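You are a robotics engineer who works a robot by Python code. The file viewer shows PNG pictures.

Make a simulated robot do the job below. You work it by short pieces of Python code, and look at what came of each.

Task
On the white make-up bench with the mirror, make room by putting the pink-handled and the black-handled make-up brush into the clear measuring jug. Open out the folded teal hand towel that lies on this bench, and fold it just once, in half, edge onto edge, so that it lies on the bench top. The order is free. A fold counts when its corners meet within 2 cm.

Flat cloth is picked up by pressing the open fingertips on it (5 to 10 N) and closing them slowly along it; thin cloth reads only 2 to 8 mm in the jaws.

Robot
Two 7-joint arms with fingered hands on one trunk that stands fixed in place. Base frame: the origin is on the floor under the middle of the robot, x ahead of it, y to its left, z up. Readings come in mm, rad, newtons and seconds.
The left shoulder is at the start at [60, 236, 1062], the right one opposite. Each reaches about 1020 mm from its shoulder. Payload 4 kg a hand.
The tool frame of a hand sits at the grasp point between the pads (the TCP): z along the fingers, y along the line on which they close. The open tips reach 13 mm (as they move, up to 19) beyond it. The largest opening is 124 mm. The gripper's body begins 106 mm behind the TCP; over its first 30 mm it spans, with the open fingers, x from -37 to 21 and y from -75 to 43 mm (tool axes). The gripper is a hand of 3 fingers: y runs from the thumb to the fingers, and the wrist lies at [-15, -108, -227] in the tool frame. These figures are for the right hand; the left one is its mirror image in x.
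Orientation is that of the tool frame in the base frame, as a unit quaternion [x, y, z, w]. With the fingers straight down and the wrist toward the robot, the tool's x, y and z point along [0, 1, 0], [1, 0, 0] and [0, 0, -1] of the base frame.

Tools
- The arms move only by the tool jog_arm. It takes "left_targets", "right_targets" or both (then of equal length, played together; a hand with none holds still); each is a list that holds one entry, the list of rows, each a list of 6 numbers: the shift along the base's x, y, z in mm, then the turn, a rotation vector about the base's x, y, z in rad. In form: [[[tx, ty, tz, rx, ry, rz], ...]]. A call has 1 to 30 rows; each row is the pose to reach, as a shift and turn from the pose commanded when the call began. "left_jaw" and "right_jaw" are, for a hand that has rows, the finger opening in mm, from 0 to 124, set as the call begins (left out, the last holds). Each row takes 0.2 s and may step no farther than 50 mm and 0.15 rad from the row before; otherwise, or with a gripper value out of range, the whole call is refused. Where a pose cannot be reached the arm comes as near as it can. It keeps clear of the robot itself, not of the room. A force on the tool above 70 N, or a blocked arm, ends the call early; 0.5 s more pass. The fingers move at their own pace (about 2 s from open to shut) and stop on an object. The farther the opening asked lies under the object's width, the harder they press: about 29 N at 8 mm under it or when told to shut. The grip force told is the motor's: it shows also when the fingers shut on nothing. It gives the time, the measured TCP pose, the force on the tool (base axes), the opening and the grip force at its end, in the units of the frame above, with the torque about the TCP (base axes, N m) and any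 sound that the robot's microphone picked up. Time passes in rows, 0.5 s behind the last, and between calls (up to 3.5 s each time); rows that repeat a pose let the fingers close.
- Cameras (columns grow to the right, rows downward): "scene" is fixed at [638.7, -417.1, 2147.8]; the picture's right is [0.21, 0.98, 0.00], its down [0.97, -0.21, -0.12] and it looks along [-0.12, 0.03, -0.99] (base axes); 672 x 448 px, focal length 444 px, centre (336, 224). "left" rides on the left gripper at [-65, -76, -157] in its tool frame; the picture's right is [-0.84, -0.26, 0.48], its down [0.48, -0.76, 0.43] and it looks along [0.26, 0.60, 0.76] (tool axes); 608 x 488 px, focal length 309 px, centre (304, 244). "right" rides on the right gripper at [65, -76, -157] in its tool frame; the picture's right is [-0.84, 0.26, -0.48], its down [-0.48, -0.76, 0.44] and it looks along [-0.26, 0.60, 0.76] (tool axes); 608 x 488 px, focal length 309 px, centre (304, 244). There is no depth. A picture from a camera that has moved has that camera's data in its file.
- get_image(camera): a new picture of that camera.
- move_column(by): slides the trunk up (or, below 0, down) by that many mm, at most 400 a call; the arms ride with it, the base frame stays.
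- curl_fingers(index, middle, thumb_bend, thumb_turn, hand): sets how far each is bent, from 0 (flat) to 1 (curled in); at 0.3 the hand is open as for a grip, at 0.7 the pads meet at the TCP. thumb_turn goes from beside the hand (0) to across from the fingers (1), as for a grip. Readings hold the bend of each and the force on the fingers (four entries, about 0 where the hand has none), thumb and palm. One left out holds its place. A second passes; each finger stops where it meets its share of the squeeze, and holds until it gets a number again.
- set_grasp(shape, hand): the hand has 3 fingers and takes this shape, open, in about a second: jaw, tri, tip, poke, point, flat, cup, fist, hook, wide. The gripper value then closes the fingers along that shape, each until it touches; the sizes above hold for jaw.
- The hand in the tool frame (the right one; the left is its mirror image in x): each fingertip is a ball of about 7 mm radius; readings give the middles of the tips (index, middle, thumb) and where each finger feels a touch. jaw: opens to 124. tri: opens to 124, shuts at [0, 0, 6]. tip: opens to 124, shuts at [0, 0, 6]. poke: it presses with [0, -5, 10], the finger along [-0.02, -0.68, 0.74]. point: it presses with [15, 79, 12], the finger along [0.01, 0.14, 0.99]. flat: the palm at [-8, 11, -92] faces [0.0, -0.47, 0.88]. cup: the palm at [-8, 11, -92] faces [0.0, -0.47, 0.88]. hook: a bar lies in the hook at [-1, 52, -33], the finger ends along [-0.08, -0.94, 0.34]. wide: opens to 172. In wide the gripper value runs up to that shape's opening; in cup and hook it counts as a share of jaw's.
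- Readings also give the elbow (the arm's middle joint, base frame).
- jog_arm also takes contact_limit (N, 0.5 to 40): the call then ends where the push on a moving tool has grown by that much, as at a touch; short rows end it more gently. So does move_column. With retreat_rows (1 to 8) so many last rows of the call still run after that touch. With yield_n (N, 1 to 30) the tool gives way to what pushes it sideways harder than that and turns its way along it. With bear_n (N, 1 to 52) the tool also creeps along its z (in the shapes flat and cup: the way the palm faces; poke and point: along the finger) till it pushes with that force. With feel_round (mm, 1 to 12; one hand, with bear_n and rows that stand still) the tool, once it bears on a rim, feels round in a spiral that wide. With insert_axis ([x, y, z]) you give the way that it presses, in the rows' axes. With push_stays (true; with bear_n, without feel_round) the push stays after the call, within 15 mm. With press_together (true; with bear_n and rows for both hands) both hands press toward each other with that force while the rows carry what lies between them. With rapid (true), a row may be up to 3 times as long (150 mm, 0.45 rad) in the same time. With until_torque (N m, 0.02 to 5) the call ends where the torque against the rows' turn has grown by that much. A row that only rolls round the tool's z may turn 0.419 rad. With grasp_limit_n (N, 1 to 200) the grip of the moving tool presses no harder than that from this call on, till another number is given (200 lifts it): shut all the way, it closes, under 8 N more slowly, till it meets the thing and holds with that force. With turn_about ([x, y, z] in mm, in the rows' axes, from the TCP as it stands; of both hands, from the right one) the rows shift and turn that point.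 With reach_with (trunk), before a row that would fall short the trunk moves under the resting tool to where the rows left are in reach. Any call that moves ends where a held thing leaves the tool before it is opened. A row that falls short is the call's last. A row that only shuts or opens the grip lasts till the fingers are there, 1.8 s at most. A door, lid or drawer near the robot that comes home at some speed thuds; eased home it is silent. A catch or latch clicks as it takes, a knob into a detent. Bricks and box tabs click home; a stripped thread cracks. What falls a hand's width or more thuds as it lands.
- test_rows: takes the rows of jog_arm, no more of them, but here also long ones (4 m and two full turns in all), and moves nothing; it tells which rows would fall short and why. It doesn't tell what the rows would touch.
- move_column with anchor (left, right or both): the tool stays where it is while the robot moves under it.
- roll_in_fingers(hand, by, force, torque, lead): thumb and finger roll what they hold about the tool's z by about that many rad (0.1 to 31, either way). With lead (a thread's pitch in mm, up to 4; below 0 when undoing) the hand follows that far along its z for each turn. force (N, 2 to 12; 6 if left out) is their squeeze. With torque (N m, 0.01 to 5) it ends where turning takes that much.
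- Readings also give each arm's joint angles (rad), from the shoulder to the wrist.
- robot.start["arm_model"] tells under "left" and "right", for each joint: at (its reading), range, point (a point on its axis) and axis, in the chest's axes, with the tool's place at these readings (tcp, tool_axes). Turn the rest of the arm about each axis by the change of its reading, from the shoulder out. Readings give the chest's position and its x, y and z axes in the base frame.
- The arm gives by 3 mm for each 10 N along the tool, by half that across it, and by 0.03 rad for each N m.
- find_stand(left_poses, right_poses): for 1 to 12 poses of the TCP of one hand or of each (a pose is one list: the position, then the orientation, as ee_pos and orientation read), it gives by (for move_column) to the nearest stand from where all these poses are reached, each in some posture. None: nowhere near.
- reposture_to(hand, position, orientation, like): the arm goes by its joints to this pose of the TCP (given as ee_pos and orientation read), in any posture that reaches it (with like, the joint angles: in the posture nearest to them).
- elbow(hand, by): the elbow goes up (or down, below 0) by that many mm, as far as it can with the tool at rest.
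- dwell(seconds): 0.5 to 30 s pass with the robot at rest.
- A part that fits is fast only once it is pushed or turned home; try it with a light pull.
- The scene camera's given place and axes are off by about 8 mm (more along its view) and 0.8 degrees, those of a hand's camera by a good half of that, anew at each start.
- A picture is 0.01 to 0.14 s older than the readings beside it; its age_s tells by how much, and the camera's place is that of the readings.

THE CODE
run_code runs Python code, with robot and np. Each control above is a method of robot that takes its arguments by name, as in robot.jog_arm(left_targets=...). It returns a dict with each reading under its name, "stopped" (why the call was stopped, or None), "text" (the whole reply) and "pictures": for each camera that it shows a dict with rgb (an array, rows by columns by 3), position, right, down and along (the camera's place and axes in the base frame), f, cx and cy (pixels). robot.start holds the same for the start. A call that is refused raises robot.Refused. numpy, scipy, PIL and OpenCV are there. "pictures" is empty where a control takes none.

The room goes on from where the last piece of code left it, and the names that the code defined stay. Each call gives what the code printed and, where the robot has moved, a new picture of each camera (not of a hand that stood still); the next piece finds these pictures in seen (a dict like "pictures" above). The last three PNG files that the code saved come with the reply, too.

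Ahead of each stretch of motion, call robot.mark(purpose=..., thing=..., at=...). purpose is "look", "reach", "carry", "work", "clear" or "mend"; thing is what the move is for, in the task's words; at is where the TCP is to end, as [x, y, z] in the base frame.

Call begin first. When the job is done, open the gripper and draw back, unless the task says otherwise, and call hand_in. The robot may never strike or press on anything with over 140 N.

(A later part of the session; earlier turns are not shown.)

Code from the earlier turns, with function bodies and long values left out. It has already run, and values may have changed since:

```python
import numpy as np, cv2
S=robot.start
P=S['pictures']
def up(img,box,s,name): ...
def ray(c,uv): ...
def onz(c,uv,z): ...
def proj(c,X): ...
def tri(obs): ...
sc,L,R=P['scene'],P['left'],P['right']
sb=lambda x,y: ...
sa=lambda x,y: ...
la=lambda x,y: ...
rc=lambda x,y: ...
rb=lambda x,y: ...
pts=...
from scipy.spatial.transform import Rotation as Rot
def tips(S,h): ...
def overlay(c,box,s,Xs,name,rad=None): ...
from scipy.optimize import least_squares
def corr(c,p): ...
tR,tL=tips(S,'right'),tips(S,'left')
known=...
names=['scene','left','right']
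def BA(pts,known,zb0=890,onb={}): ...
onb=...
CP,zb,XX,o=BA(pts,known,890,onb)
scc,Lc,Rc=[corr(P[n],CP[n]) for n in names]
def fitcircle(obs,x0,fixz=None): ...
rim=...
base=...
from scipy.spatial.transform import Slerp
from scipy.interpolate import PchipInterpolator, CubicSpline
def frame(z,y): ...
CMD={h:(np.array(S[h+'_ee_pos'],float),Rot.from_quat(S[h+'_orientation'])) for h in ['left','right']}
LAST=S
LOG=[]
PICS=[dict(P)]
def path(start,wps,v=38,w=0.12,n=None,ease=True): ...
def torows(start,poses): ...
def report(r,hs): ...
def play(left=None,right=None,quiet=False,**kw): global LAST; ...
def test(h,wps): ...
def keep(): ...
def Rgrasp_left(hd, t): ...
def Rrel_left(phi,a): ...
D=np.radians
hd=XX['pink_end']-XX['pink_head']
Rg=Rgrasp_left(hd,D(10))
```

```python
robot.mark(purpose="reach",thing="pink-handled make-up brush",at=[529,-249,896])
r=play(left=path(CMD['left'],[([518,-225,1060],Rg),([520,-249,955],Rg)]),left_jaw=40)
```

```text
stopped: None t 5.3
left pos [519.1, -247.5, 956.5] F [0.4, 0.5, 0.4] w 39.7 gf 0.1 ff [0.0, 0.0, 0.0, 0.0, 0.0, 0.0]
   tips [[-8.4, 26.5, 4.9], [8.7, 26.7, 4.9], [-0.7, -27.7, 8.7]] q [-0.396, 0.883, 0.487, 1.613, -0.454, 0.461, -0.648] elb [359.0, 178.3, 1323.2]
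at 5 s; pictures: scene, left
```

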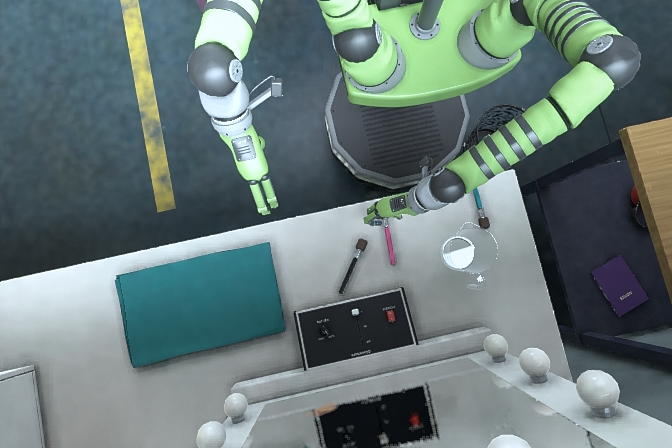

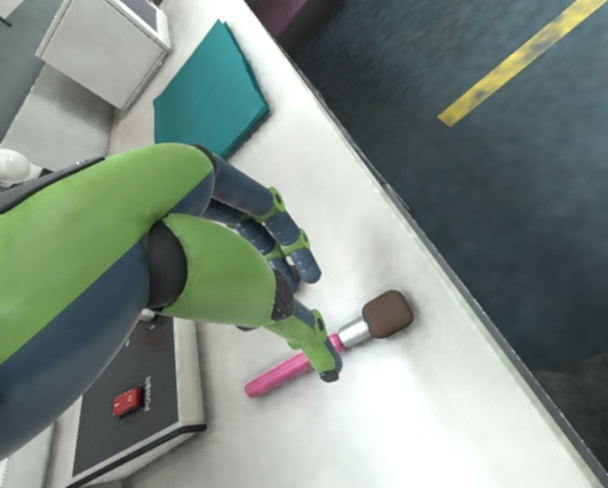

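```python
P1=keep();L1=P1['left'];S1=LAST
up(L1['rgb'],(90,230,430,460),4,'a.png')
up(L1['rgb'],(140,10,290,170),8,'b.png')
```

```text
at 5 s; pictures: a.png, b.png
```

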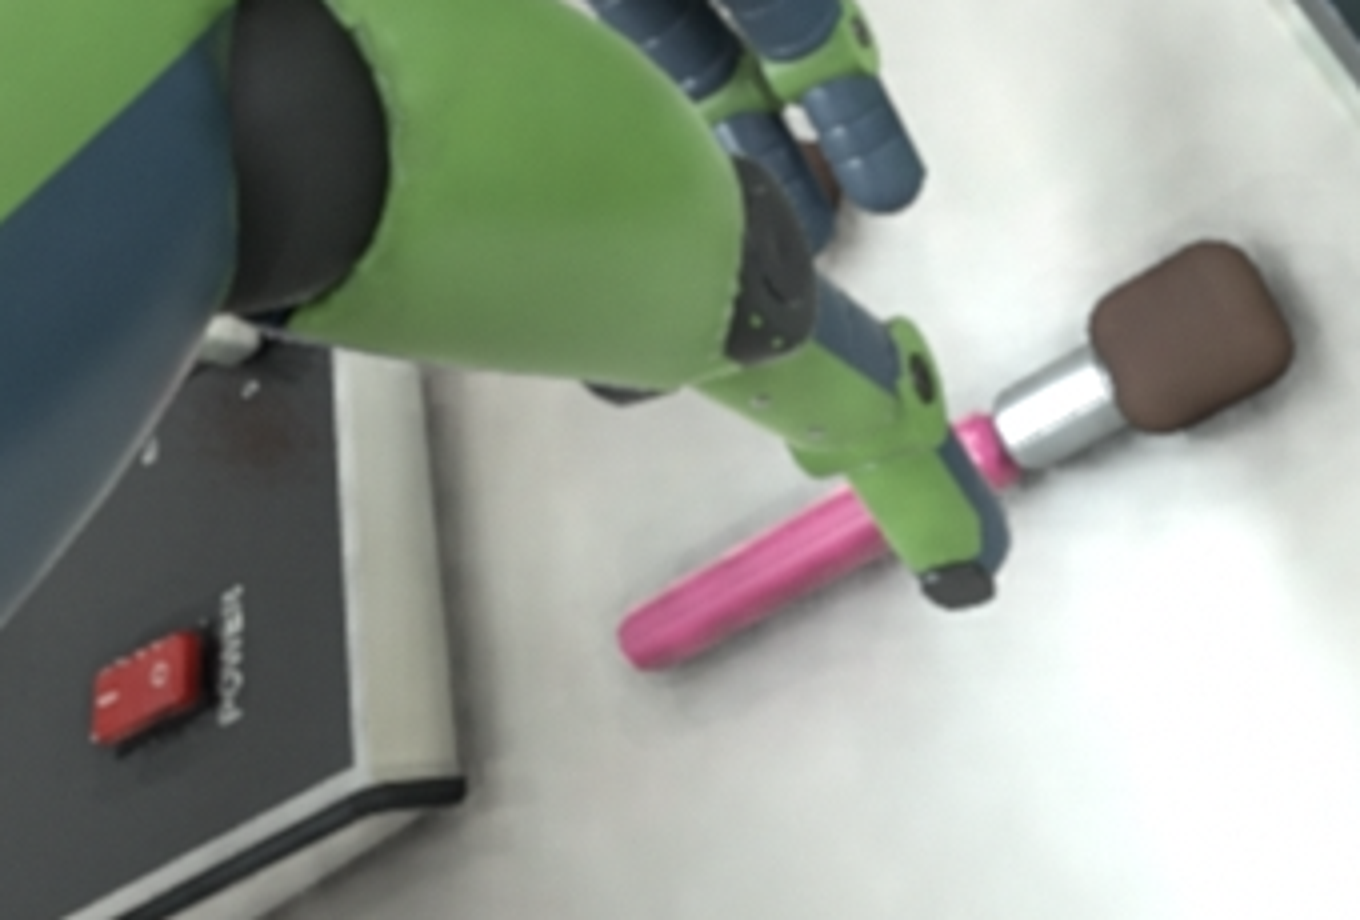

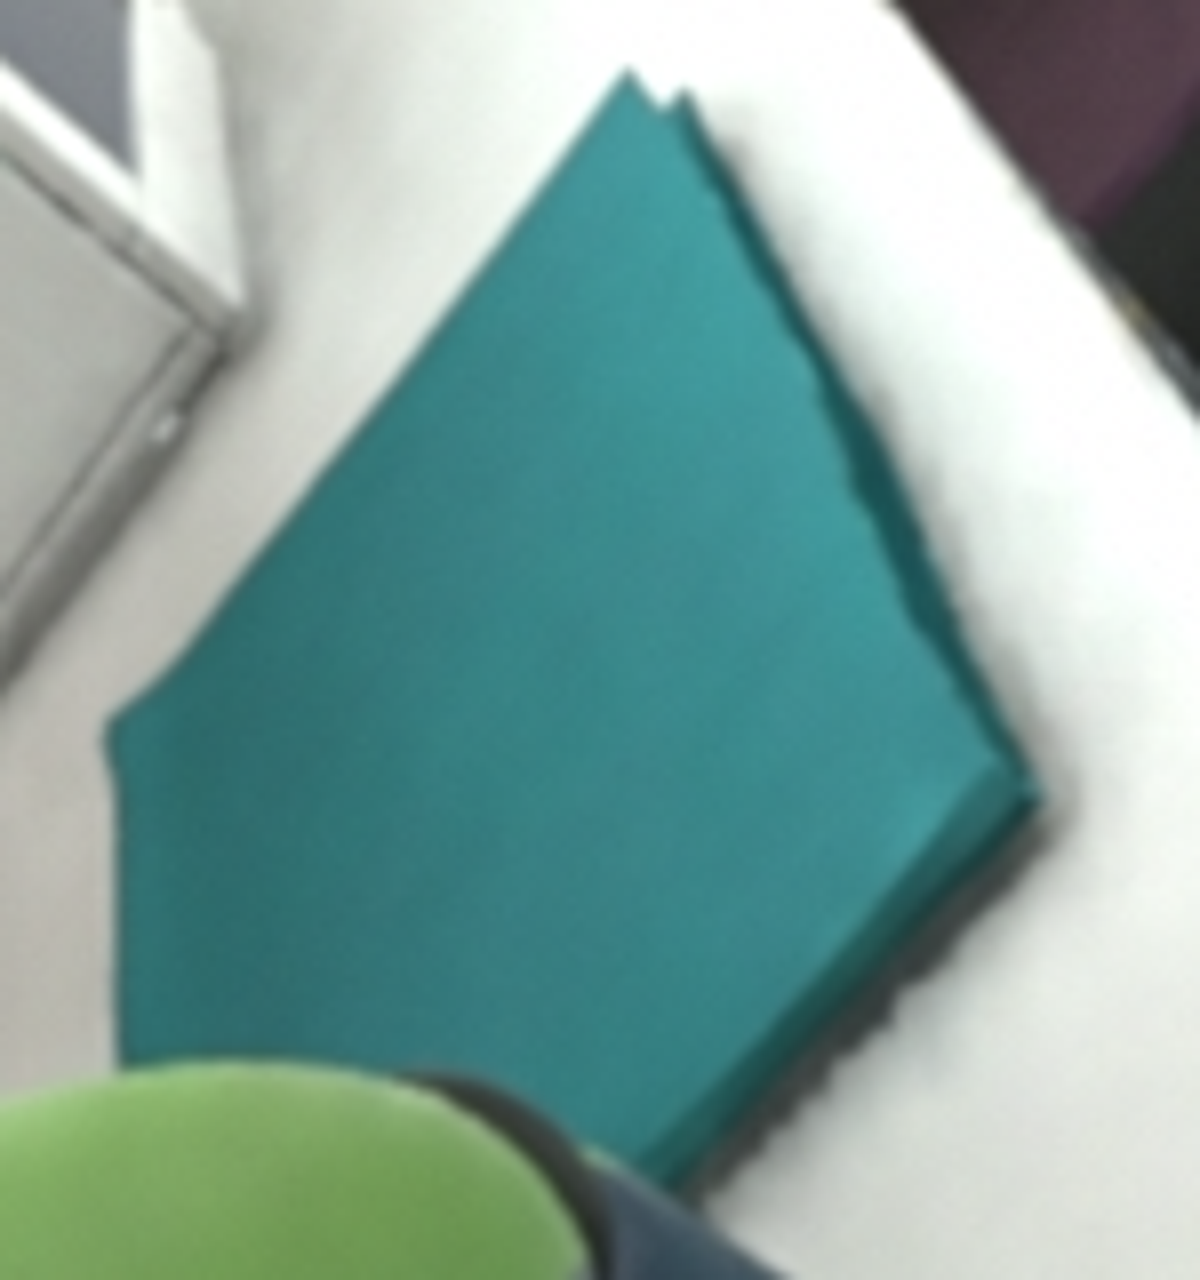

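```python
l1=lambda x,y:(90+x/4,230+y/4)
pts['pink_end'].append((L1,l1(645,640)))
pts['pink_ferr'].append((L1,l1(1003,440)))
pts['pink_head'].append((L1,l1(1192,336)))
pts['switch'].append((L1,l1(148,685)))
pts['boxcorner_top'].append((L1,l1(355,768)))
pts['boxcorner_bot'].append((L1,l1(465,797)))
pts['tw_nl'].append((L1,(140+1035/8,10+797/8)))
pts['tw_nr'].append((L1,(140+688/8,10+90/8)))
t1=tips(S1,'left')
known.append((L1,l1(882,172),t1[0],1.5))
CP,zb,XX,o=BA(pts,known,880,onb)
print({k:np.round(v,4) for k,v in CP.items()},zb,o.cost)
for k,v in XX.items():print(k,np.round(v,1),[np.round(proj(corr(c,CP[c['name']]),v)-uv,1).tolist() for c,uv in pts[k]])
cc=lambda c:corr(c,CP[c['name']])
L1c=cc(L1)
print('ferrule/head',onz(L1c,l1(1110,380),zb+8),'head end',onz(L1c,l1(1275,290),zb+8))
print('ferrule width',np.linalg.norm(onz(L1c,l1(1040,368),zb+8)-onz(L1c,l1(1075,447),zb+8)))
```

```text
{'scene': array([-1.39950e+00,  5.57630e+00,  1.24587e+01, -2.50000e-03,
       -6.00000e-04,  2.30000e-03]), 'left': array([-1.2765e+00,  4.1360e-01, -2.6231e+00, -2.5000e-03,  5.1000e-03,
        3.1000e-03]), 'right': array([ 7.7340e-01,  3.0166e+00, -2.8520e-01, -2.4000e-03,  9.3000e-03,
        1.7000e-03])} 882.5943917375309 17.407170407857063
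pink_end [ 639.2 -255.5  888.1] [[0.0, -0.3], [0.1, -0.5], [-0.2, -0.0], [0.0, 0.0]]
pink_ferr [ 536.6 -249.7  890.3] [[0.3, 0.1], [0.4, -0.7], [-0.2, 0.9], [-0.0, 0.3]]
pink_head [ 494.1 -247.6  890.8] [[0.3, 0.1], [0.1, 0.5], [-0.1, 0.7], [-0.4, 0.2]]
blk_end [ 685.4 -416.4  888.3] [[-0.5, -0.0], [0.1, 0.1], [-0.1, -0.5]]
blk_ferr [ 602.3 -355.2  889.2] [[0.2, 0.2], [0.2, 0.2], [0.0, -0.3]]
blk_head [ 568.3 -329.9  890. ] [[0.3, -0.1], [0.0, 0.1], [0.2, 0.0]]
switch [ 772.1 -299.2  930. ] [[-0.2, -0.2], [0.2, 0.2], [0.4, 0.0], [-0.1, 0.3]]
slider [ 742.1 -389.1  930.3] [[0.2, -0.2], [-0.1, -0.2], [0.1, 0.2]]
boxcorner_top [ 714.9 -257.9  910.6] [[-0.1, -0.4], [-0.6, 0.4], [0.5, 0.1], [-0.1, -0.1]]
boxcorner_bot [ 709.6 -248.2  884.5] [[-0.8, -0.1], [0.1, -0.8], [0.5, -0.4]]
tw_nl [ 505.7 -582.6  888.3] [[-0.1, 0.1], [-0.2, 0.3], [-0.3, 0.1]]
tw_fl [ 753.7 -588.7  891.7] [[-0.2, 0.0], [-0.1, -0.1]]
tw_nr [  504.1 -1019.1   884.2] [[0.1, 0.2], [0.0, -0.1], [0.1, -0.2]]
mirrorbase [861.1 -51.2 882.7] [[0.0, 0.4], [0.2, -0.2]]
ferrule/head [ 511.42378757 -248.68373106  890.59439174] head end [ 476.87089633 -246.73234316  890.59439174]
ferrule width 16.32819176566103
at 5 s; pictures: none, as the robot has not moved
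```

```python
r=play(left=path(CMD['left'],[([527.5,-250.5,908],Rg)],v=25),quiet=True)
r=play(left=[(np.array([528,-250.5,z]),Rg) for z in (904,901,898,896,894)],contact_limit=2.5)
print(r['text'])
print(np.round(tips(r,'left'),1))
```

```text
stopped: None t 8.2
left pos [525.5, -248.8, 896.2] F [-0.7, -1.4, -0.5] w 39.7 gf 0.0 ff [0.0, 0.0, 0.1, 0.0, 0.1, 0.1]
   tips [[-8.4, 26.5, 4.9], [8.7, 26.7, 4.9], [-0.7, -27.7, 8.7]] q [-0.389, 0.969, 0.44, 1.625, -0.489, 0.363, -0.661] elb [375.2, 164.0, 1297.5]
clock: 8.2
left_ee_pos: [525.5, -248.8, 896.2]
left_orientation: [0.996, -0.027, 0.085, 0.003]
left_wrist_force: [-0.7, -1.4, -0.5]
left_moment: [0.02, -0.01, 0.01]
left_width: 39.7
left_grasp_force: 0.0
left_shape: jaw
left_bend: [0.57, 0.57, 0.57, 1.0]
left_finger forces: [0.0, 0.0, 0.1, 0.0, 0.1, 0.1]
left_fingertips: [[-8.4, 26.5, 4.9], [8.7, 26.7, 4.9], [-0.7, -27.7, 8.7]]
left_joint angles: [-0.389, 0.969, 0.44, 1.625, -0.489, 0.363, -0.661]
left_elbow: [375.2, 164.0, 1297.5]
right_ee_pos: [406.9, -515.7, 1266.1]
right_orientation: [0.707, 0.707, -0.001, -0.001]
right_wrist_force: [0.1, 0.2, -0.6]
right_moment: [-0.01, 0.0, -0.01]
right_width: 123.9
right_grasp_force: 0.2
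right_shape: jaw
right_bend: [0.3, 0.3, 0.3, 0.98]
right_finger forces: [0.1, 0.1, 0.1, 0.1, 0.1, 0.0]
right_fingertips: [[8.5, 68.8, 5.2], [-9.2, 68.8, 5.0], [0.1, -69.0, 2.4]]
right_joint angles: [0.178, -0.323, -0.206, 1.67, -0.096, 1.066, -0.501]
right_elbow: [-29.3, -362.5, 1428.4]
left joints allow a turn about the tool's z of: [2.618, -1.571]
trunk travel left (down, up): [-425.0, 165.0]
chest position: [2.1, -1.1, 1062.1]
chest axes: [[1.0, 0.0, -0.0014], [0.0, 1.0, 0.0013], [0.0014, -0.0013, 1.0]]
[[ 516.6 -274.9  890. ]
 [ 533.4 -276.   892.9]
 [ 527.8 -221.2  887.5]]
at 8 s; pictures: scene, left
```

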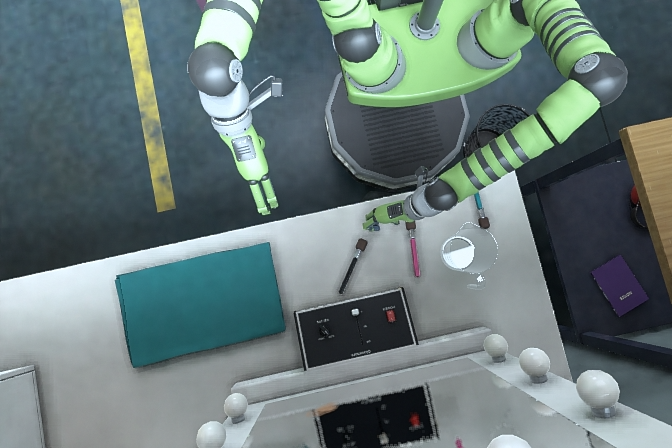

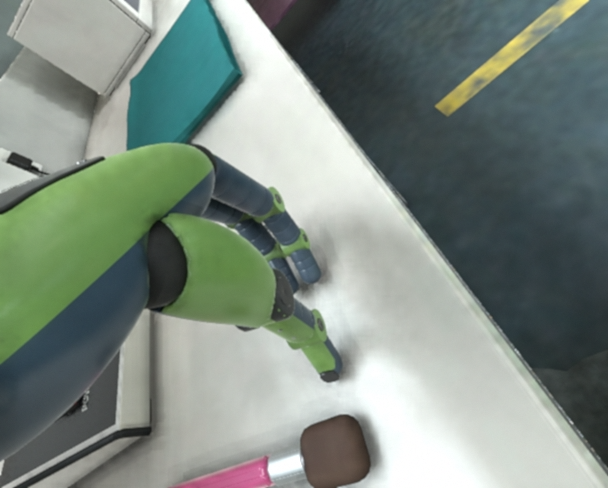

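```python
P2=keep();L2=P2['left'];sc2=P2['scene'];S2=LAST
up(sc2['rgb'],(290,150,560,380),4,'a.png')
up(L2['rgb'],(100,230,420,488),4,'b.png')
up(L2['rgb'],(110,0,270,160),8,'c.png')
print(LOG[-2]['text'])
```

```text
clock: 6.6
left_ee_pos: [525.8, -249.2, 909.5]
left_orientation: [0.996, -0.027, 0.085, 0.002]
left_wrist_force: [0.4, 0.0, -0.1]
left_moment: [0.03, 0.02, -0.01]
left_width: 39.7
left_grasp_force: 0.0
left_shape: jaw
left_bend: [0.57, 0.57, 0.57, 1.0]
left_finger forces: [0.0, 0.0, 0.1, 0.1, 0.1, 0.0]
left_fingertips: [[-8.4, 26.5, 4.9], [8.7, 26.7, 4.9], [-0.7, -27.7, 8.7]]
left_joint angles: [-0.389, 0.951, 0.452, 1.618, -0.48, 0.389, -0.661]
left_elbow: [370.1, 167.1, 1303.2]
right_ee_pos: [406.9, -515.7, 1266.2]
right_orientation: [0.707, 0.707, -0.001, -0.001]
right_wrist_force: [0.3, -0.2, 0.0]
right_moment: [0.0, 0.05, -0.01]
right_width: 123.9
right_grasp_force: 0.1
right_shape: jaw
right_bend: [0.3, 0.3, 0.3, 0.98]
right_finger forces: [0.0, 0.0, 0.1, 0.1, 0.0, 0.0]
right_fingertips: [[8.5, 68.8, 5.2], [-9.2, 68.8, 5.0], [0.1, -69.0, 2.4]]
right_joint angles: [0.178, -0.323, -0.206, 1.67, -0.096, 1.066, -0.501]
right_elbow: [-29.3, -362.5, 1428.4]
left joints allow a turn about the tool's z of: [2.618, -1.745]
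trunk travel left (down, up): [-425.0, 165.0]
chest position: [2.1, -1.1, 1062.1]
chest axes: [[1.0, 0.0, -0.0014], [0.0, 1.0, 0.0013], [0.0014, -0.0013, 1.0]]
at 8 s; pictures: a.png, b.png, c.png
```

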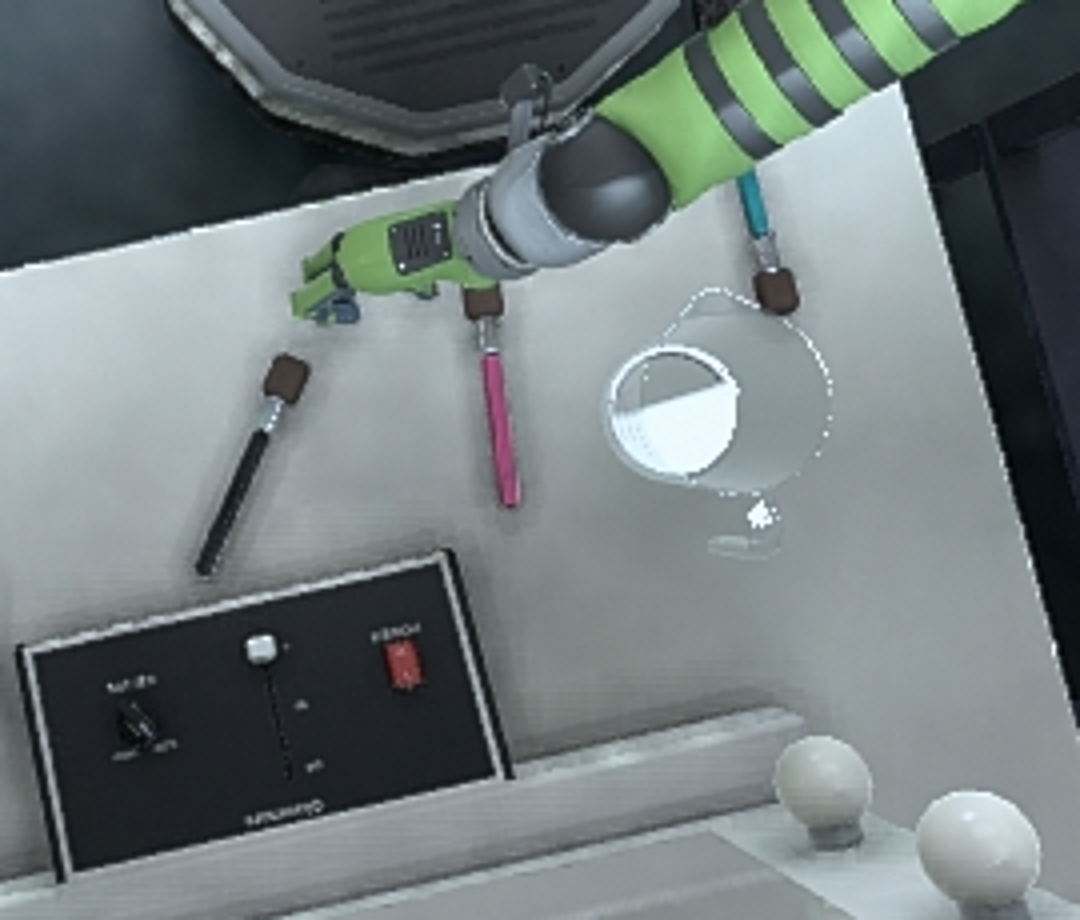

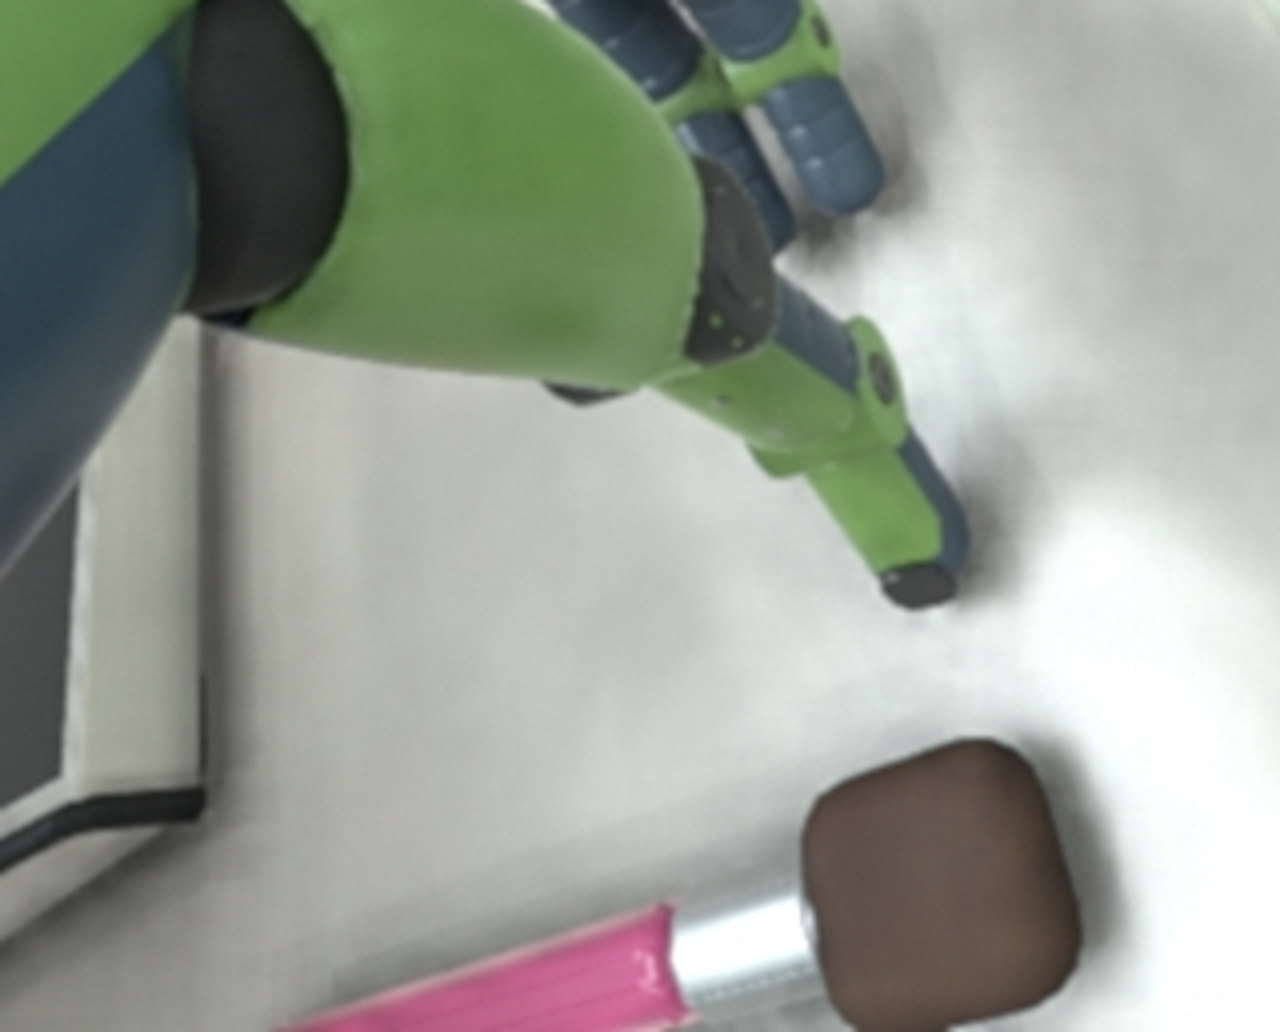

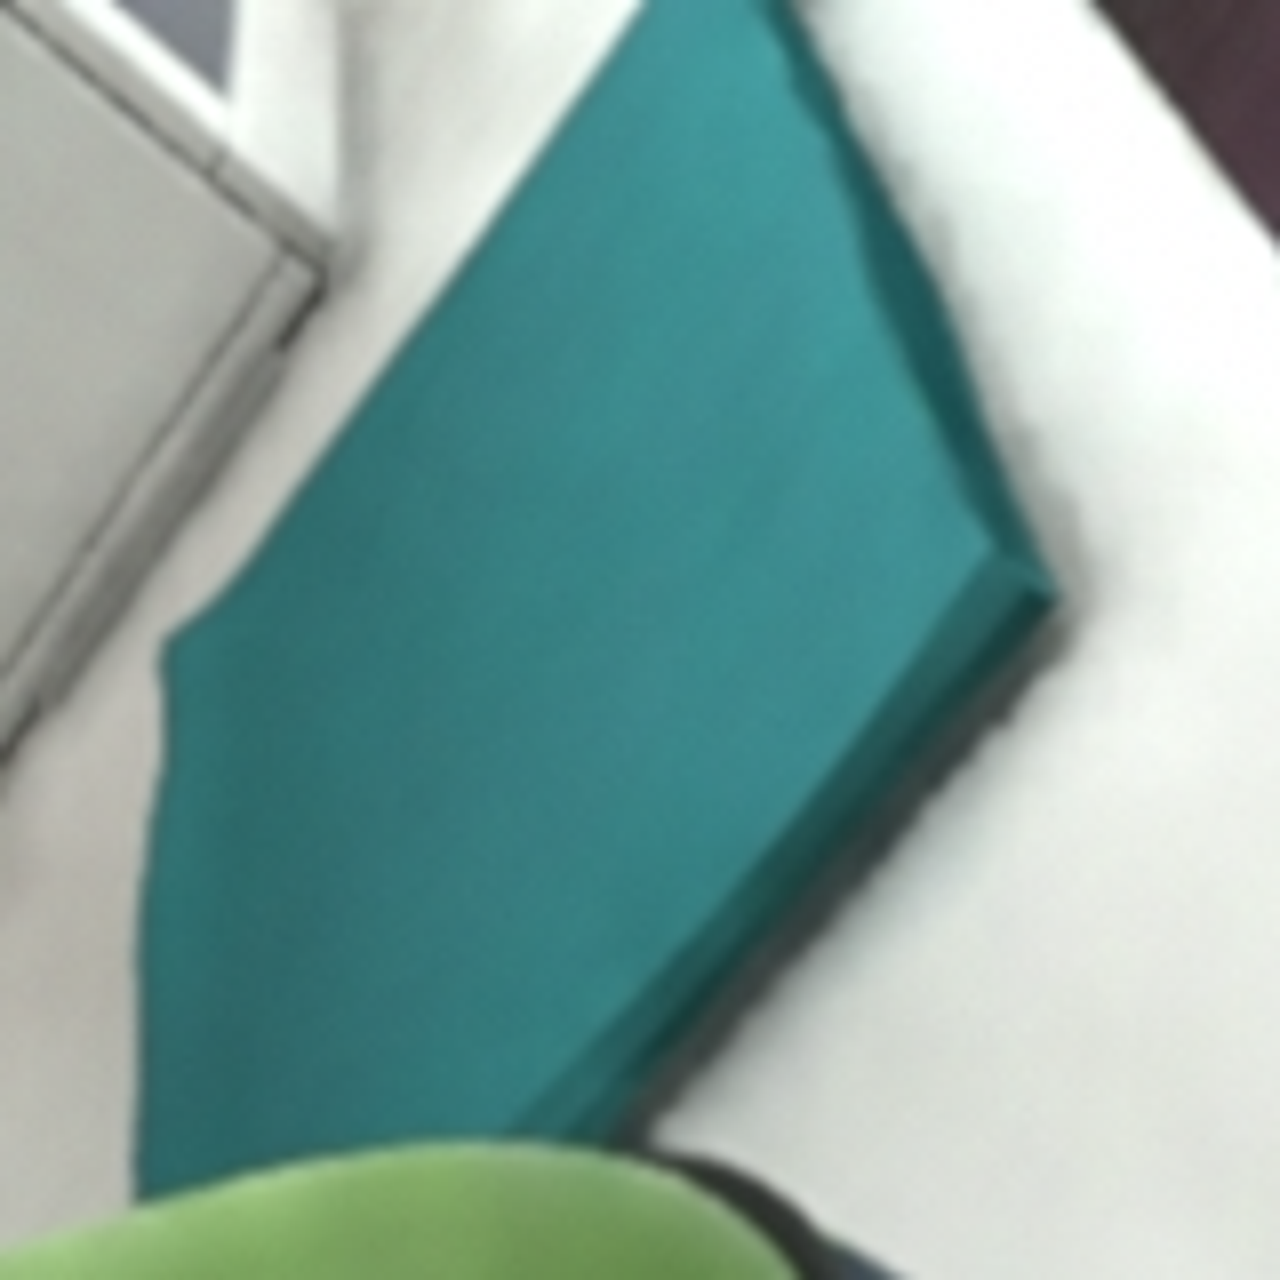

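```python
l2=lambda x,y:(100+x/4,230+y/4)
pts['pink2_ferr']=[(sc2,sb(491,353)),(L2,l2(678,960))]
pts['pink2_head']=[(sc2,sb(483,297)),(L2,l2(940,888))]
pts['boxcorner_top'].append((L2,l2(62,778)))
pts['boxcorner_bot'].append((L2,l2(205,812)))
pts['tw_nl'].append((L2,(110+1055/8,595/8)))
onb['pink2_ferr']=(7,2)
onb['boxcorner_bot']=(2,2)
CP,zb,XX,o=BA(pts,known,880,onb)
print({k:np.round(v,4) for k,v in CP.items()},zb,o.cost)
for k,v in XX.items():print(k,np.round(v,1),[np.round(proj(corr(c,CP[c['name']]),v)-uv,1).tolist() for c,uv in pts[k]])
print('end',onz(cc(sc2),sb(511,503),zb+6),'ferr/head',onz(cc(L2),l2(815,930),zb+8))
```

```text
{'scene': array([-1.57170e+00,  5.84870e+00,  1.37918e+01, -1.90000e-03,
        3.00000e-04,  1.80000e-03]), 'left': array([-1.175 , -0.2472, -2.5828, -0.0044,  0.0048,  0.0038]), 'right': array([ 1.3163e+00,  3.0883e+00, -1.1440e-01, -2.0000e-03,  6.7000e-03,
        2.0000e-03])} 883.8010574213646 26.134205432225436
pink_end [ 638.2 -255.   889.3] [[-0.1, -0.4], [0.2, -0.5], [-0.1, 0.0], [-0.0, 0.2]]
pink_ferr [ 535.9 -249.2  891.7] [[0.2, -0.0], [0.5, -0.8], [-0.2, 0.9], [0.0, 0.4]]
pink_head [ 493.5 -247.1  892.3] [[0.3, 0.0], [0.1, 0.5], [-0.0, 0.6], [-0.4, 0.2]]
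blk_end [ 684.4 -415.4  889.3] [[-0.6, -0.1], [0.1, 0.0], [-0.2, -0.6]]
blk_ferr [ 601.6 -354.3  890.2] [[0.1, 0.1], [0.2, 0.2], [0.0, -0.4]]
blk_head [ 567.6 -329.2  890.9] [[0.2, -0.2], [-0.0, 0.1], [0.2, -0.0]]
switch [ 771.  -298.6  930.9] [[-0.3, -0.3], [0.3, 0.2], [0.5, 0.1], [-0.1, 0.5]]
slider [ 741.3 -388.2  930.9] [[0.2, -0.3], [-0.2, -0.2], [0.1, 0.3]]
boxcorner_top [ 714.1 -256.8  911.6] [[-0.0, -0.5], [-0.9, 0.4], [0.4, -0.1], [-0.3, 0.9], [0.2, -1.9]]
boxcorner_bot [ 708.3 -247.1  886.1] [[-1.0, -0.0], [-0.1, -1.0], [0.3, 0.4], [0.0, -2.5]]
tw_nl [ 505.9 -582.   886.8] [[-0.2, 0.4], [-0.3, 0.4], [0.4, 0.9], [-0.6, -0.5]]
tw_fl [ 753.1 -587.4  891.8] [[-0.2, 0.0], [-0.1, -0.1]]
tw_nr [  504.3 -1017.3   883.7] [[0.1, 0.3], [-0.0, -0.1], [0.1, -0.4]]
mirrorbase [859.2 -50.9 884.3] [[-0.0, 0.4], [0.3, -0.1]]
pink2_ferr [ 583.  -185.   892.6] [[0.3, 0.6], [0.1, -0.1]]
pink2_head [ 541.5 -180.2  889.6] [[0.3, 0.0], [0.0, -0.0]]
end [ 685.7866849  -196.02830675  889.80105742] ferr/head [ 559.95015967 -181.56101962  891.80105742]
at 8 s; pictures: none, as the robot has not moved
```

```python
hd=np.array([144,-15.5,0]);hd/=np.linalg.norm(hd)
Rg=Rot.from_rotvec(hd*D(6))*Rgrasp_left(hd,D(11))
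print(Rg.as_matrix().round(2))
off=np.array([-2.3,1.7,2.0])
g=np.array([576.,-184.3,890])-Rg.apply([0,0,6])-off;print(g)
robot.mark(purpose="mend",thing="pink-handled make-up brush",at=[575,-185,894])
p0=CMD['left'][0]
r=play(left=path(CMD['left'],[(p0+[3,2,26],None),([g[0]-6,g[1]-8,926],Rg),([g[0],g[1],906],Rg)],v=25))
```

```text
[[ 0.97 -0.11  0.2 ]
 [-0.12 -0.99  0.08]
 [ 0.19 -0.1  -0.98]]
[ 577.0958341  -186.48958902  893.85749836]
stopped: None t 10.0
left pos [575.0, -184.4, 908.5] F [-0.6, 0.0, 0.3] w 39.7 gf 0.1 ff [0.0, 0.0, 0.0, 0.0, 0.1, 0.0]
   tips [[-8.4, 26.5, 4.9], [8.7, 26.7, 4.9], [-0.7, -27.7, 8.7]] q [-0.281, 0.944, 0.482, 1.56, -0.503, 0.548, -0.817] elb [386.8, 199.2, 1294.5]
at 10 s; pictures: scene, left
```

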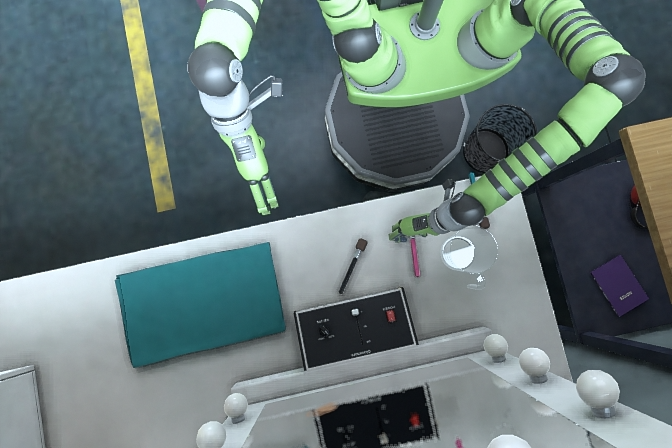

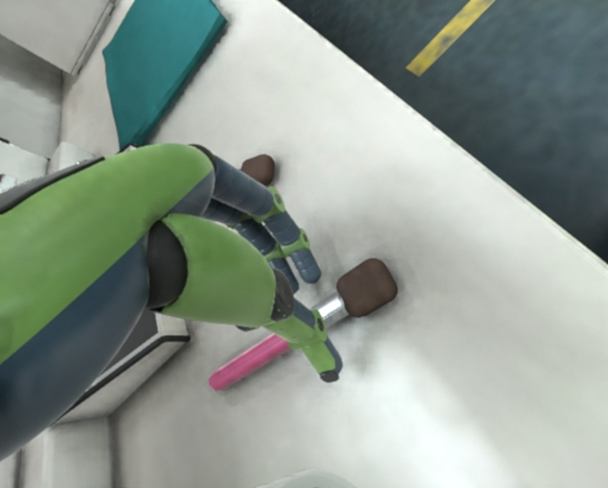

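```python
P3=keep();L3=P3['left']
print(onz(cc(L3),(367,288),890),onz(cc(L3),(216,382),888))
robot.mark(purpose="reach",thing="pink-handled make-up brush",at=[575,-184,891])
r=play(left=[(np.array([g[0]+0.5,g[1],z]),Rg) for z in (902,898,895,892.5,890,888,886,884)],contact_limit=2.5)
print(np.round(tips(r,'left'),1))
```

```text
[ 541.69185347 -181.40712798  890.        ] [ 688.65765046 -198.09184938  888.        ]
stopped: stopped in row 6 (left hand): the force on the tool changed by as much as was asked; the commanded pose now lies on the row's line, as far along as the tool got t 11.7
left pos [576.9, -186.5, 896.8] F [-1.1, 0.6, 2.2] w 39.4 gf 0.0 ff [2.0, 0.0, 0.0, 0.1, 0.0, 0.0]
   tips [[-8.4, 26.5, 4.9], [8.7, 26.7, 4.9], [-0.7, -27.7, 8.7]] q [-0.279, 0.958, 0.475, 1.564, -0.508, 0.529, -0.819] elb [387.1, 200.8, 1287.7]
[[ 566.8 -211.3  887.8]
 [ 583.5 -213.6  890.9]
 [ 580.9 -158.3  891. ]]
at 12 s; pictures: scene, left
```

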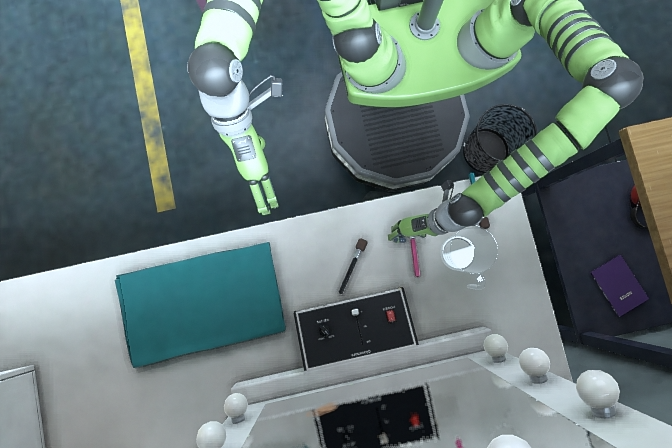

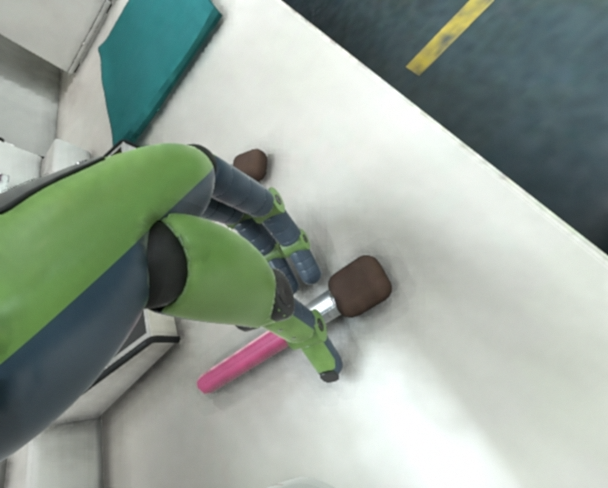

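```python
ZB=880.5
CMD['left']=(CMD['left'][0],Rg)
r=play(left=[(CMD['left'][0]+[0,0.5,-0.5],Rg)],left_jaw=0,grasp_limit_n=14)
print(np.round(tips(r,'left'),1))
```

```text
stopped: None t 13.3
left pos [576.0, -185.2, 895.7] F [-0.5, 0.1, 0.5] w 11.3 gf 13.8 ff [6.2, 4.5, 0.0, 0.1, 10.9, 0.0]
   tips [[-7.5, 11.2, 3.6], [8.9, 13.0, 5.0], [0.9, -12.7, 7.5]] q [-0.281, 0.96, 0.473, 1.566, -0.51, 0.529, -0.817] elb [387.1, 200.8, 1287.7]
[[ 568.2 -195.   889.6]
 [ 584.3 -198.8  891.2]
 [ 579.7 -172.2  889.9]]
at 13 s; pictures: scene, left
```

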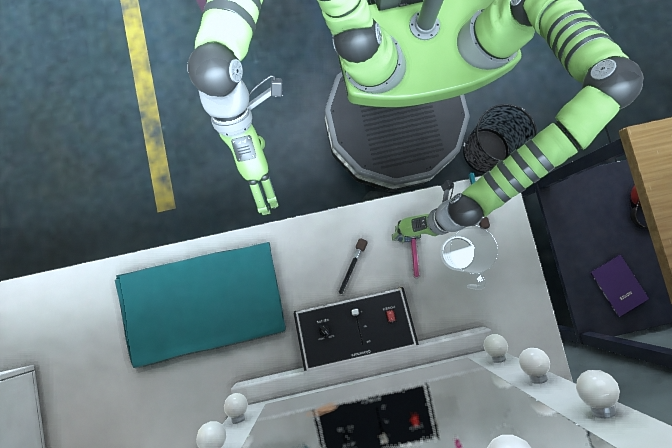

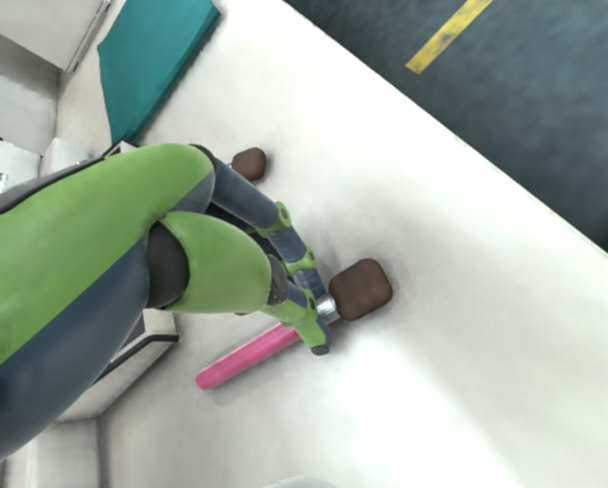

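```python
P4=keep();L4=P4['left']
def meas(r,h): return (np.array(r[h+'_ee_pos'],float),Rot.from_quat(r[h+'_orientation']))
m=meas(LAST,'left')
e=onz(cc(L4),(204,380),887);hh=onz(cc(L4),(361,289),889)
e_t=m[1].inv().apply(e-m[0]);h_t=m[1].inv().apply(hh-m[0]);print(e_t,h_t)
JUG=np.array([648.5,-68.,0])
scc=cc(P['scene']);Lc=cc(P['left'])
rim2=[(scc,rim[0][1]),(Lc,rim[1][1])];base2=[(scc,base[0][1]),(Lc,base[1][1])]
print(fitcircle(rim2,[640,-60,1040,60])[0],fitcircle(base2,[640,-60,890,45])[0])
Rr=Rrel_left(D(-100),D(27))
sl=Slerp([0,1],Rot.concatenate([Rg,Rr]))
tgt=np.array([648,-72,1160.])
po=path(CMD['left'],[([574,-192,1010],Rg),([600,-160,1125],sl(0.5)),(tgt,Rr)])
for p,q in po: print(np.round(p),np.round(p+q.apply(e_t)),np.round(p+q.apply([37,-75,-120])))
print(len(po))
```

```text
[109.77468102   3.69184803  29.7818092 ] [-35.65282959  -1.86784016   0.15229612]
[ 648.3  -68.3 1024.1   59.4] [647.2 -68.9 889.7  45.6]
[ 576. -187.  908.] [ 689. -202.  899.] [ 596. -127. 1040.]
[ 575. -189.  936.] [ 688. -204.  928.] [ 595. -129. 1068.]
[ 574. -191.  975.] [ 687. -206.  966.] [ 594. -131. 1107.]
[ 574. -192. 1006.] [ 686. -207.  997.] [ 594. -132. 1138.]
[ 574. -192. 1027.] [ 687. -200. 1013.] [ 597. -124. 1155.]
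[ 576. -190. 1046.] [ 688. -190. 1025.] [ 601. -114. 1169.]
[ 578. -187. 1063.] [ 688. -179. 1035.] [ 605. -102. 1180.]
[ 582. -183. 1079.] [ 689. -169. 1042.] [ 608.  -90. 1188.]
[ 585. -179. 1092.] [ 688. -158. 1048.] [ 611.  -78. 1194.]
[ 589. -174. 1104.] [ 687. -148. 1052.] [ 613.  -65. 1199.]
[ 594. -168. 1113.] [ 686. -138. 1054.] [ 614.  -53. 1201.]
[ 598. -163. 1121.] [ 683. -129. 1055.] [ 614.  -41. 1201.]
[ 602. -157. 1128.] [ 680. -120. 1054.] [ 613.  -30. 1200.]
[ 607. -150. 1134.] [ 677. -111. 1053.] [ 612.  -19. 1199.]
[ 612. -142. 1140.] [ 673. -102. 1053.] [ 610.   -7. 1197.]
[ 617. -132. 1146.] [ 670.  -93. 1053.] [ 608.    6. 1195.]
[ 623. -121. 1151.] [ 666.  -84. 1052.] [ 605.   18. 1193.]
[ 629. -109. 1155.] [ 663.  -75. 1052.] [ 603.   30. 1191.]
[ 635.  -97. 1158.] [ 660.  -66. 1051.] [ 600.   42. 1188.]
[ 642.  -84. 1159.] [ 658.  -57. 1050.] [ 598.   53. 1185.]
[ 646.  -75. 1160.] [ 656.  -52. 1049.] [ 596.   60. 1182.]
[ 648.  -72. 1160.] [ 656.  -50. 1049.] [ 596.   63. 1182.]
22
at 13 s; pictures: none, as the robot has not moved
```

```python
robot.mark(purpose="carry",thing="pink-handled make-up brush",at=[648,-72,1032])
r=play(left=po)
```

```text
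stopped: None t 18.4
left pos [646.3, -70.2, 1159.7] F [0.5, 0.6, -0.8] w 13.1 gf 14.6 ff [7.3, 5.2, 0.0, 0.0, 12.4, 0.0]
   tips [[-7.2, 12.1, 5.0], [8.7, 12.4, 5.4], [0.0, -13.2, 7.8]] q [0.337, 0.6, 0.826, 1.745, 0.511, 0.241, -0.115] elb [304.9, 393.7, 1337.2]
at 18 s; pictures: scene, left
```

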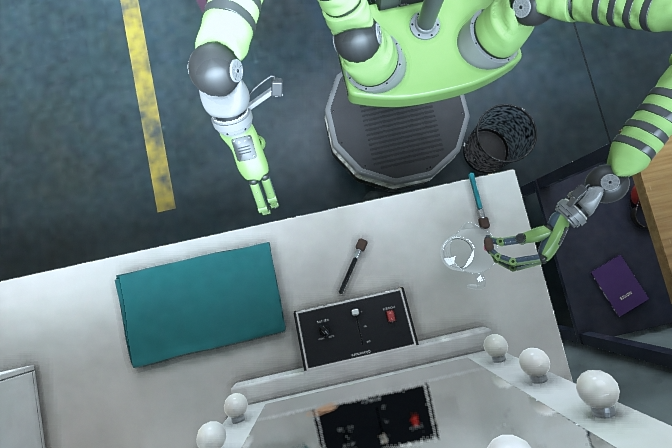

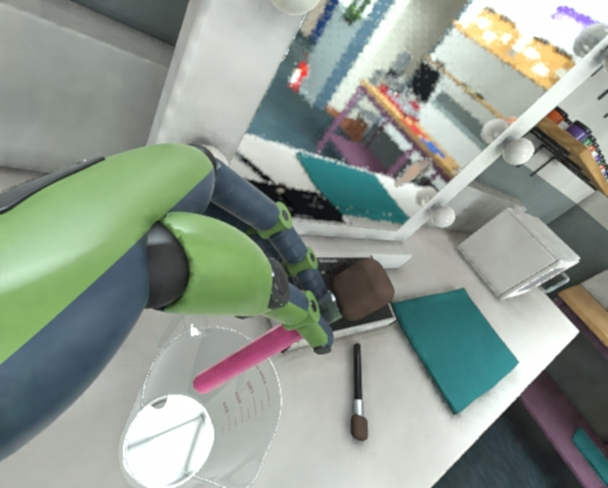

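```python
P5=keep();L5=P5['left'];m=meas(LAST,'left')
th=np.linspace(0,2*np.pi,24,endpoint=False)
ring=lambda c,r,z:[np.array([c[0]+r*np.cos(a),c[1]+r*np.sin(a),z]) for a in th]
overlay(cc(L5),(100,290,330,488),5,ring((648,-68.5),59.5,1022)+ring((647.5,-68.5),45.6,887)+[m[0]+m[1].apply(e_t)],'a.png')
up(L5['rgb'],(330,190,608,450),4,'b.png')
```

```text
at 18 s; pictures: a.png, b.png
```

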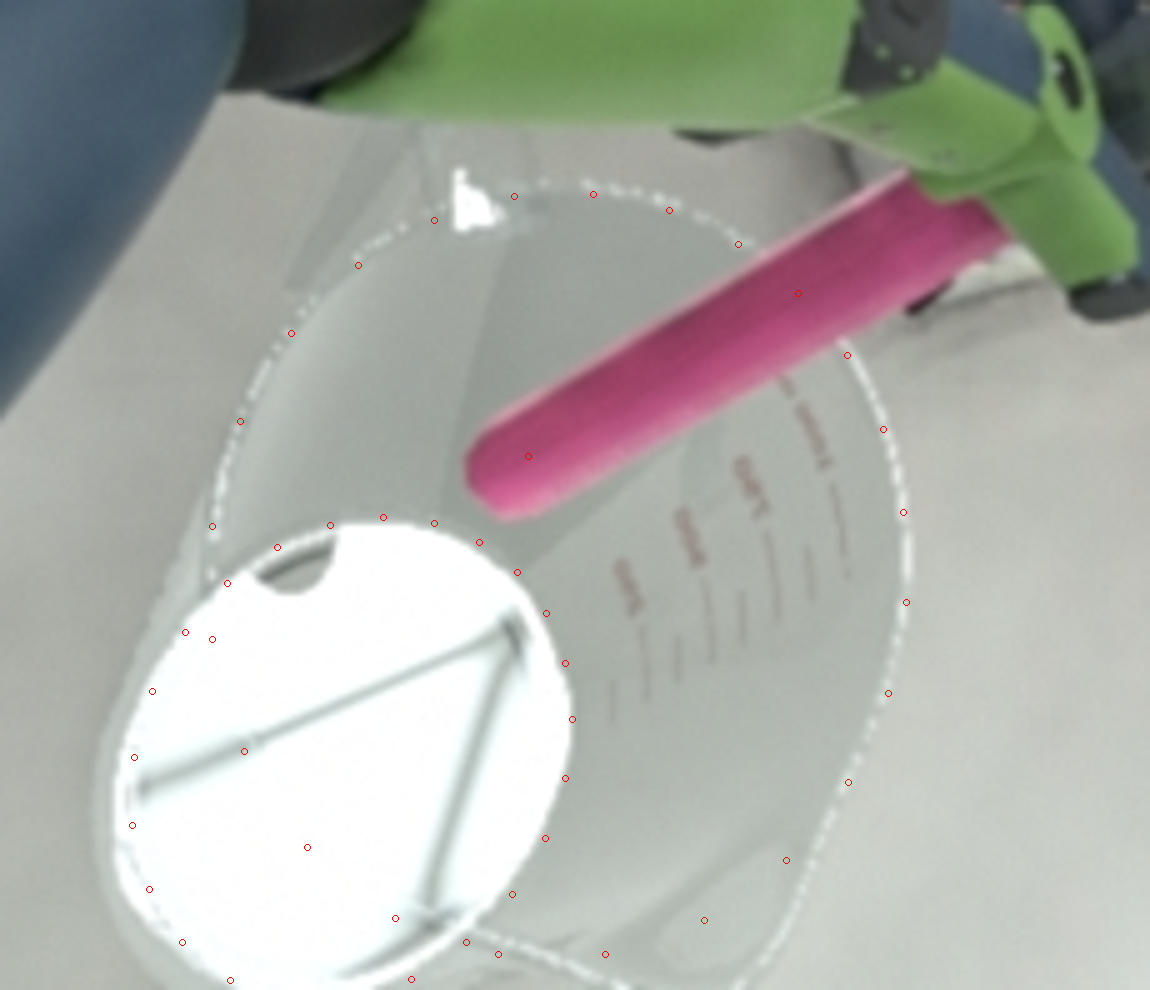

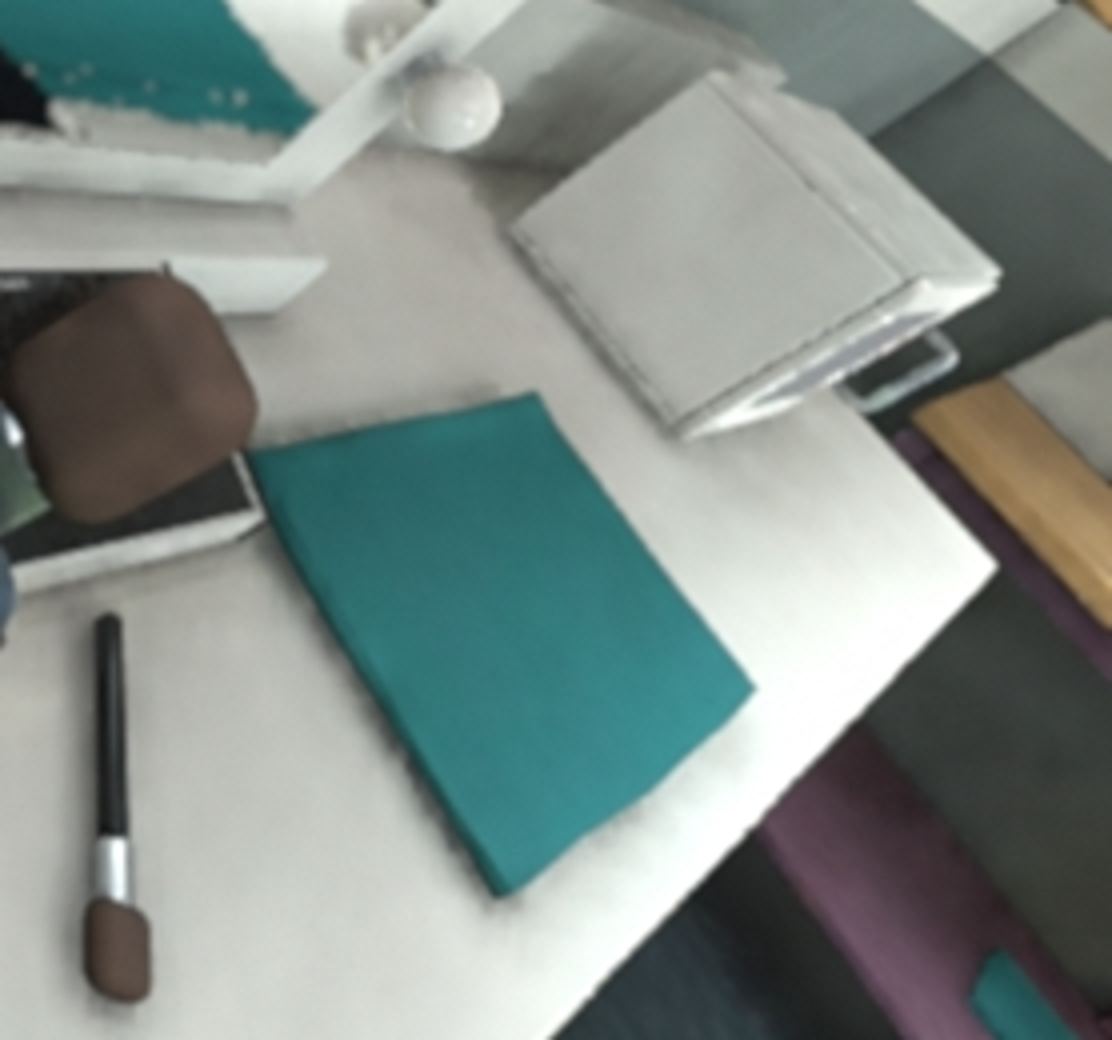

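```python
Rr2=Rrel_left(D(-100),D(33))
rel=np.array([648.5,-77,1026.])
r=play(left=path(CMD['left'],[([648.5,-76,1046],Rr2)],v=32),quiet=True)
r=play(left=[(rel+[0,0,dz],Rr2) for dz in (15,10,5,0)],contact_limit=3)
m=meas(r,'left');print('end',m[0]+m[1].apply(e_t))
if not r['stopped']:
    robot.mark(purpose="clear",thing="pink-handled make-up brush",at=[648,-77,1026])
    r=play(left=[CMD['left']],left_jaw=40);print(r['text'][-300:])
```

```text
stopped: None t 21.4
left pos [647.1, -76.4, 1025.0] F [-0.9, -0.5, -0.2] w 10.2 gf 13.7 ff [6.7, 5.4, 0.0, 0.0, 11.9, 0.0]
   tips [[-7.8, 9.9, 4.8], [8.7, 12.4, 5.4], [0.4, -13.0, 8.2]] q [0.37, 0.787, 0.81, 1.84, 0.408, 0.044, -0.25] elb [352.2, 401.2, 1282.0]
end [657.19161821 -42.64269349 916.78877141]
stopped: None t 22.7
left pos [647.2, -76.2, 1025.1] F [0.1, -0.2, 1.5] w 41.2 gf 0.0 ff [0.1, 0.5, 0.0, 0.0, 0.0, 0.1]
   tips [[-8.4, 26.7, 5.0], [8.3, 28.1, 4.7], [0.8, -28.0, 8.4]] q [0.37, 0.787, 0.81, 1.84, 0.408, 0.044, -0.25] elb [352.2, 401.2, 1282.0]
, -0.208, 1.669, -0.096, 1.066, -0.503]
right_elbow: [-31.1, -361.9, 1428.4]
left joints allow a turn about the tool's z of: [3.491, -3.142]
trunk travel left (down, up): [-425.0, 165.0]
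chest position: [1.2, -0.9, 1062.4]
chest axes: [[1.0, 0.0, -0.0014], [0.0, 1.0, 0.0005], [0.0014, -0.0005, 1.0]]
at 23 s; pictures: scene, left
```

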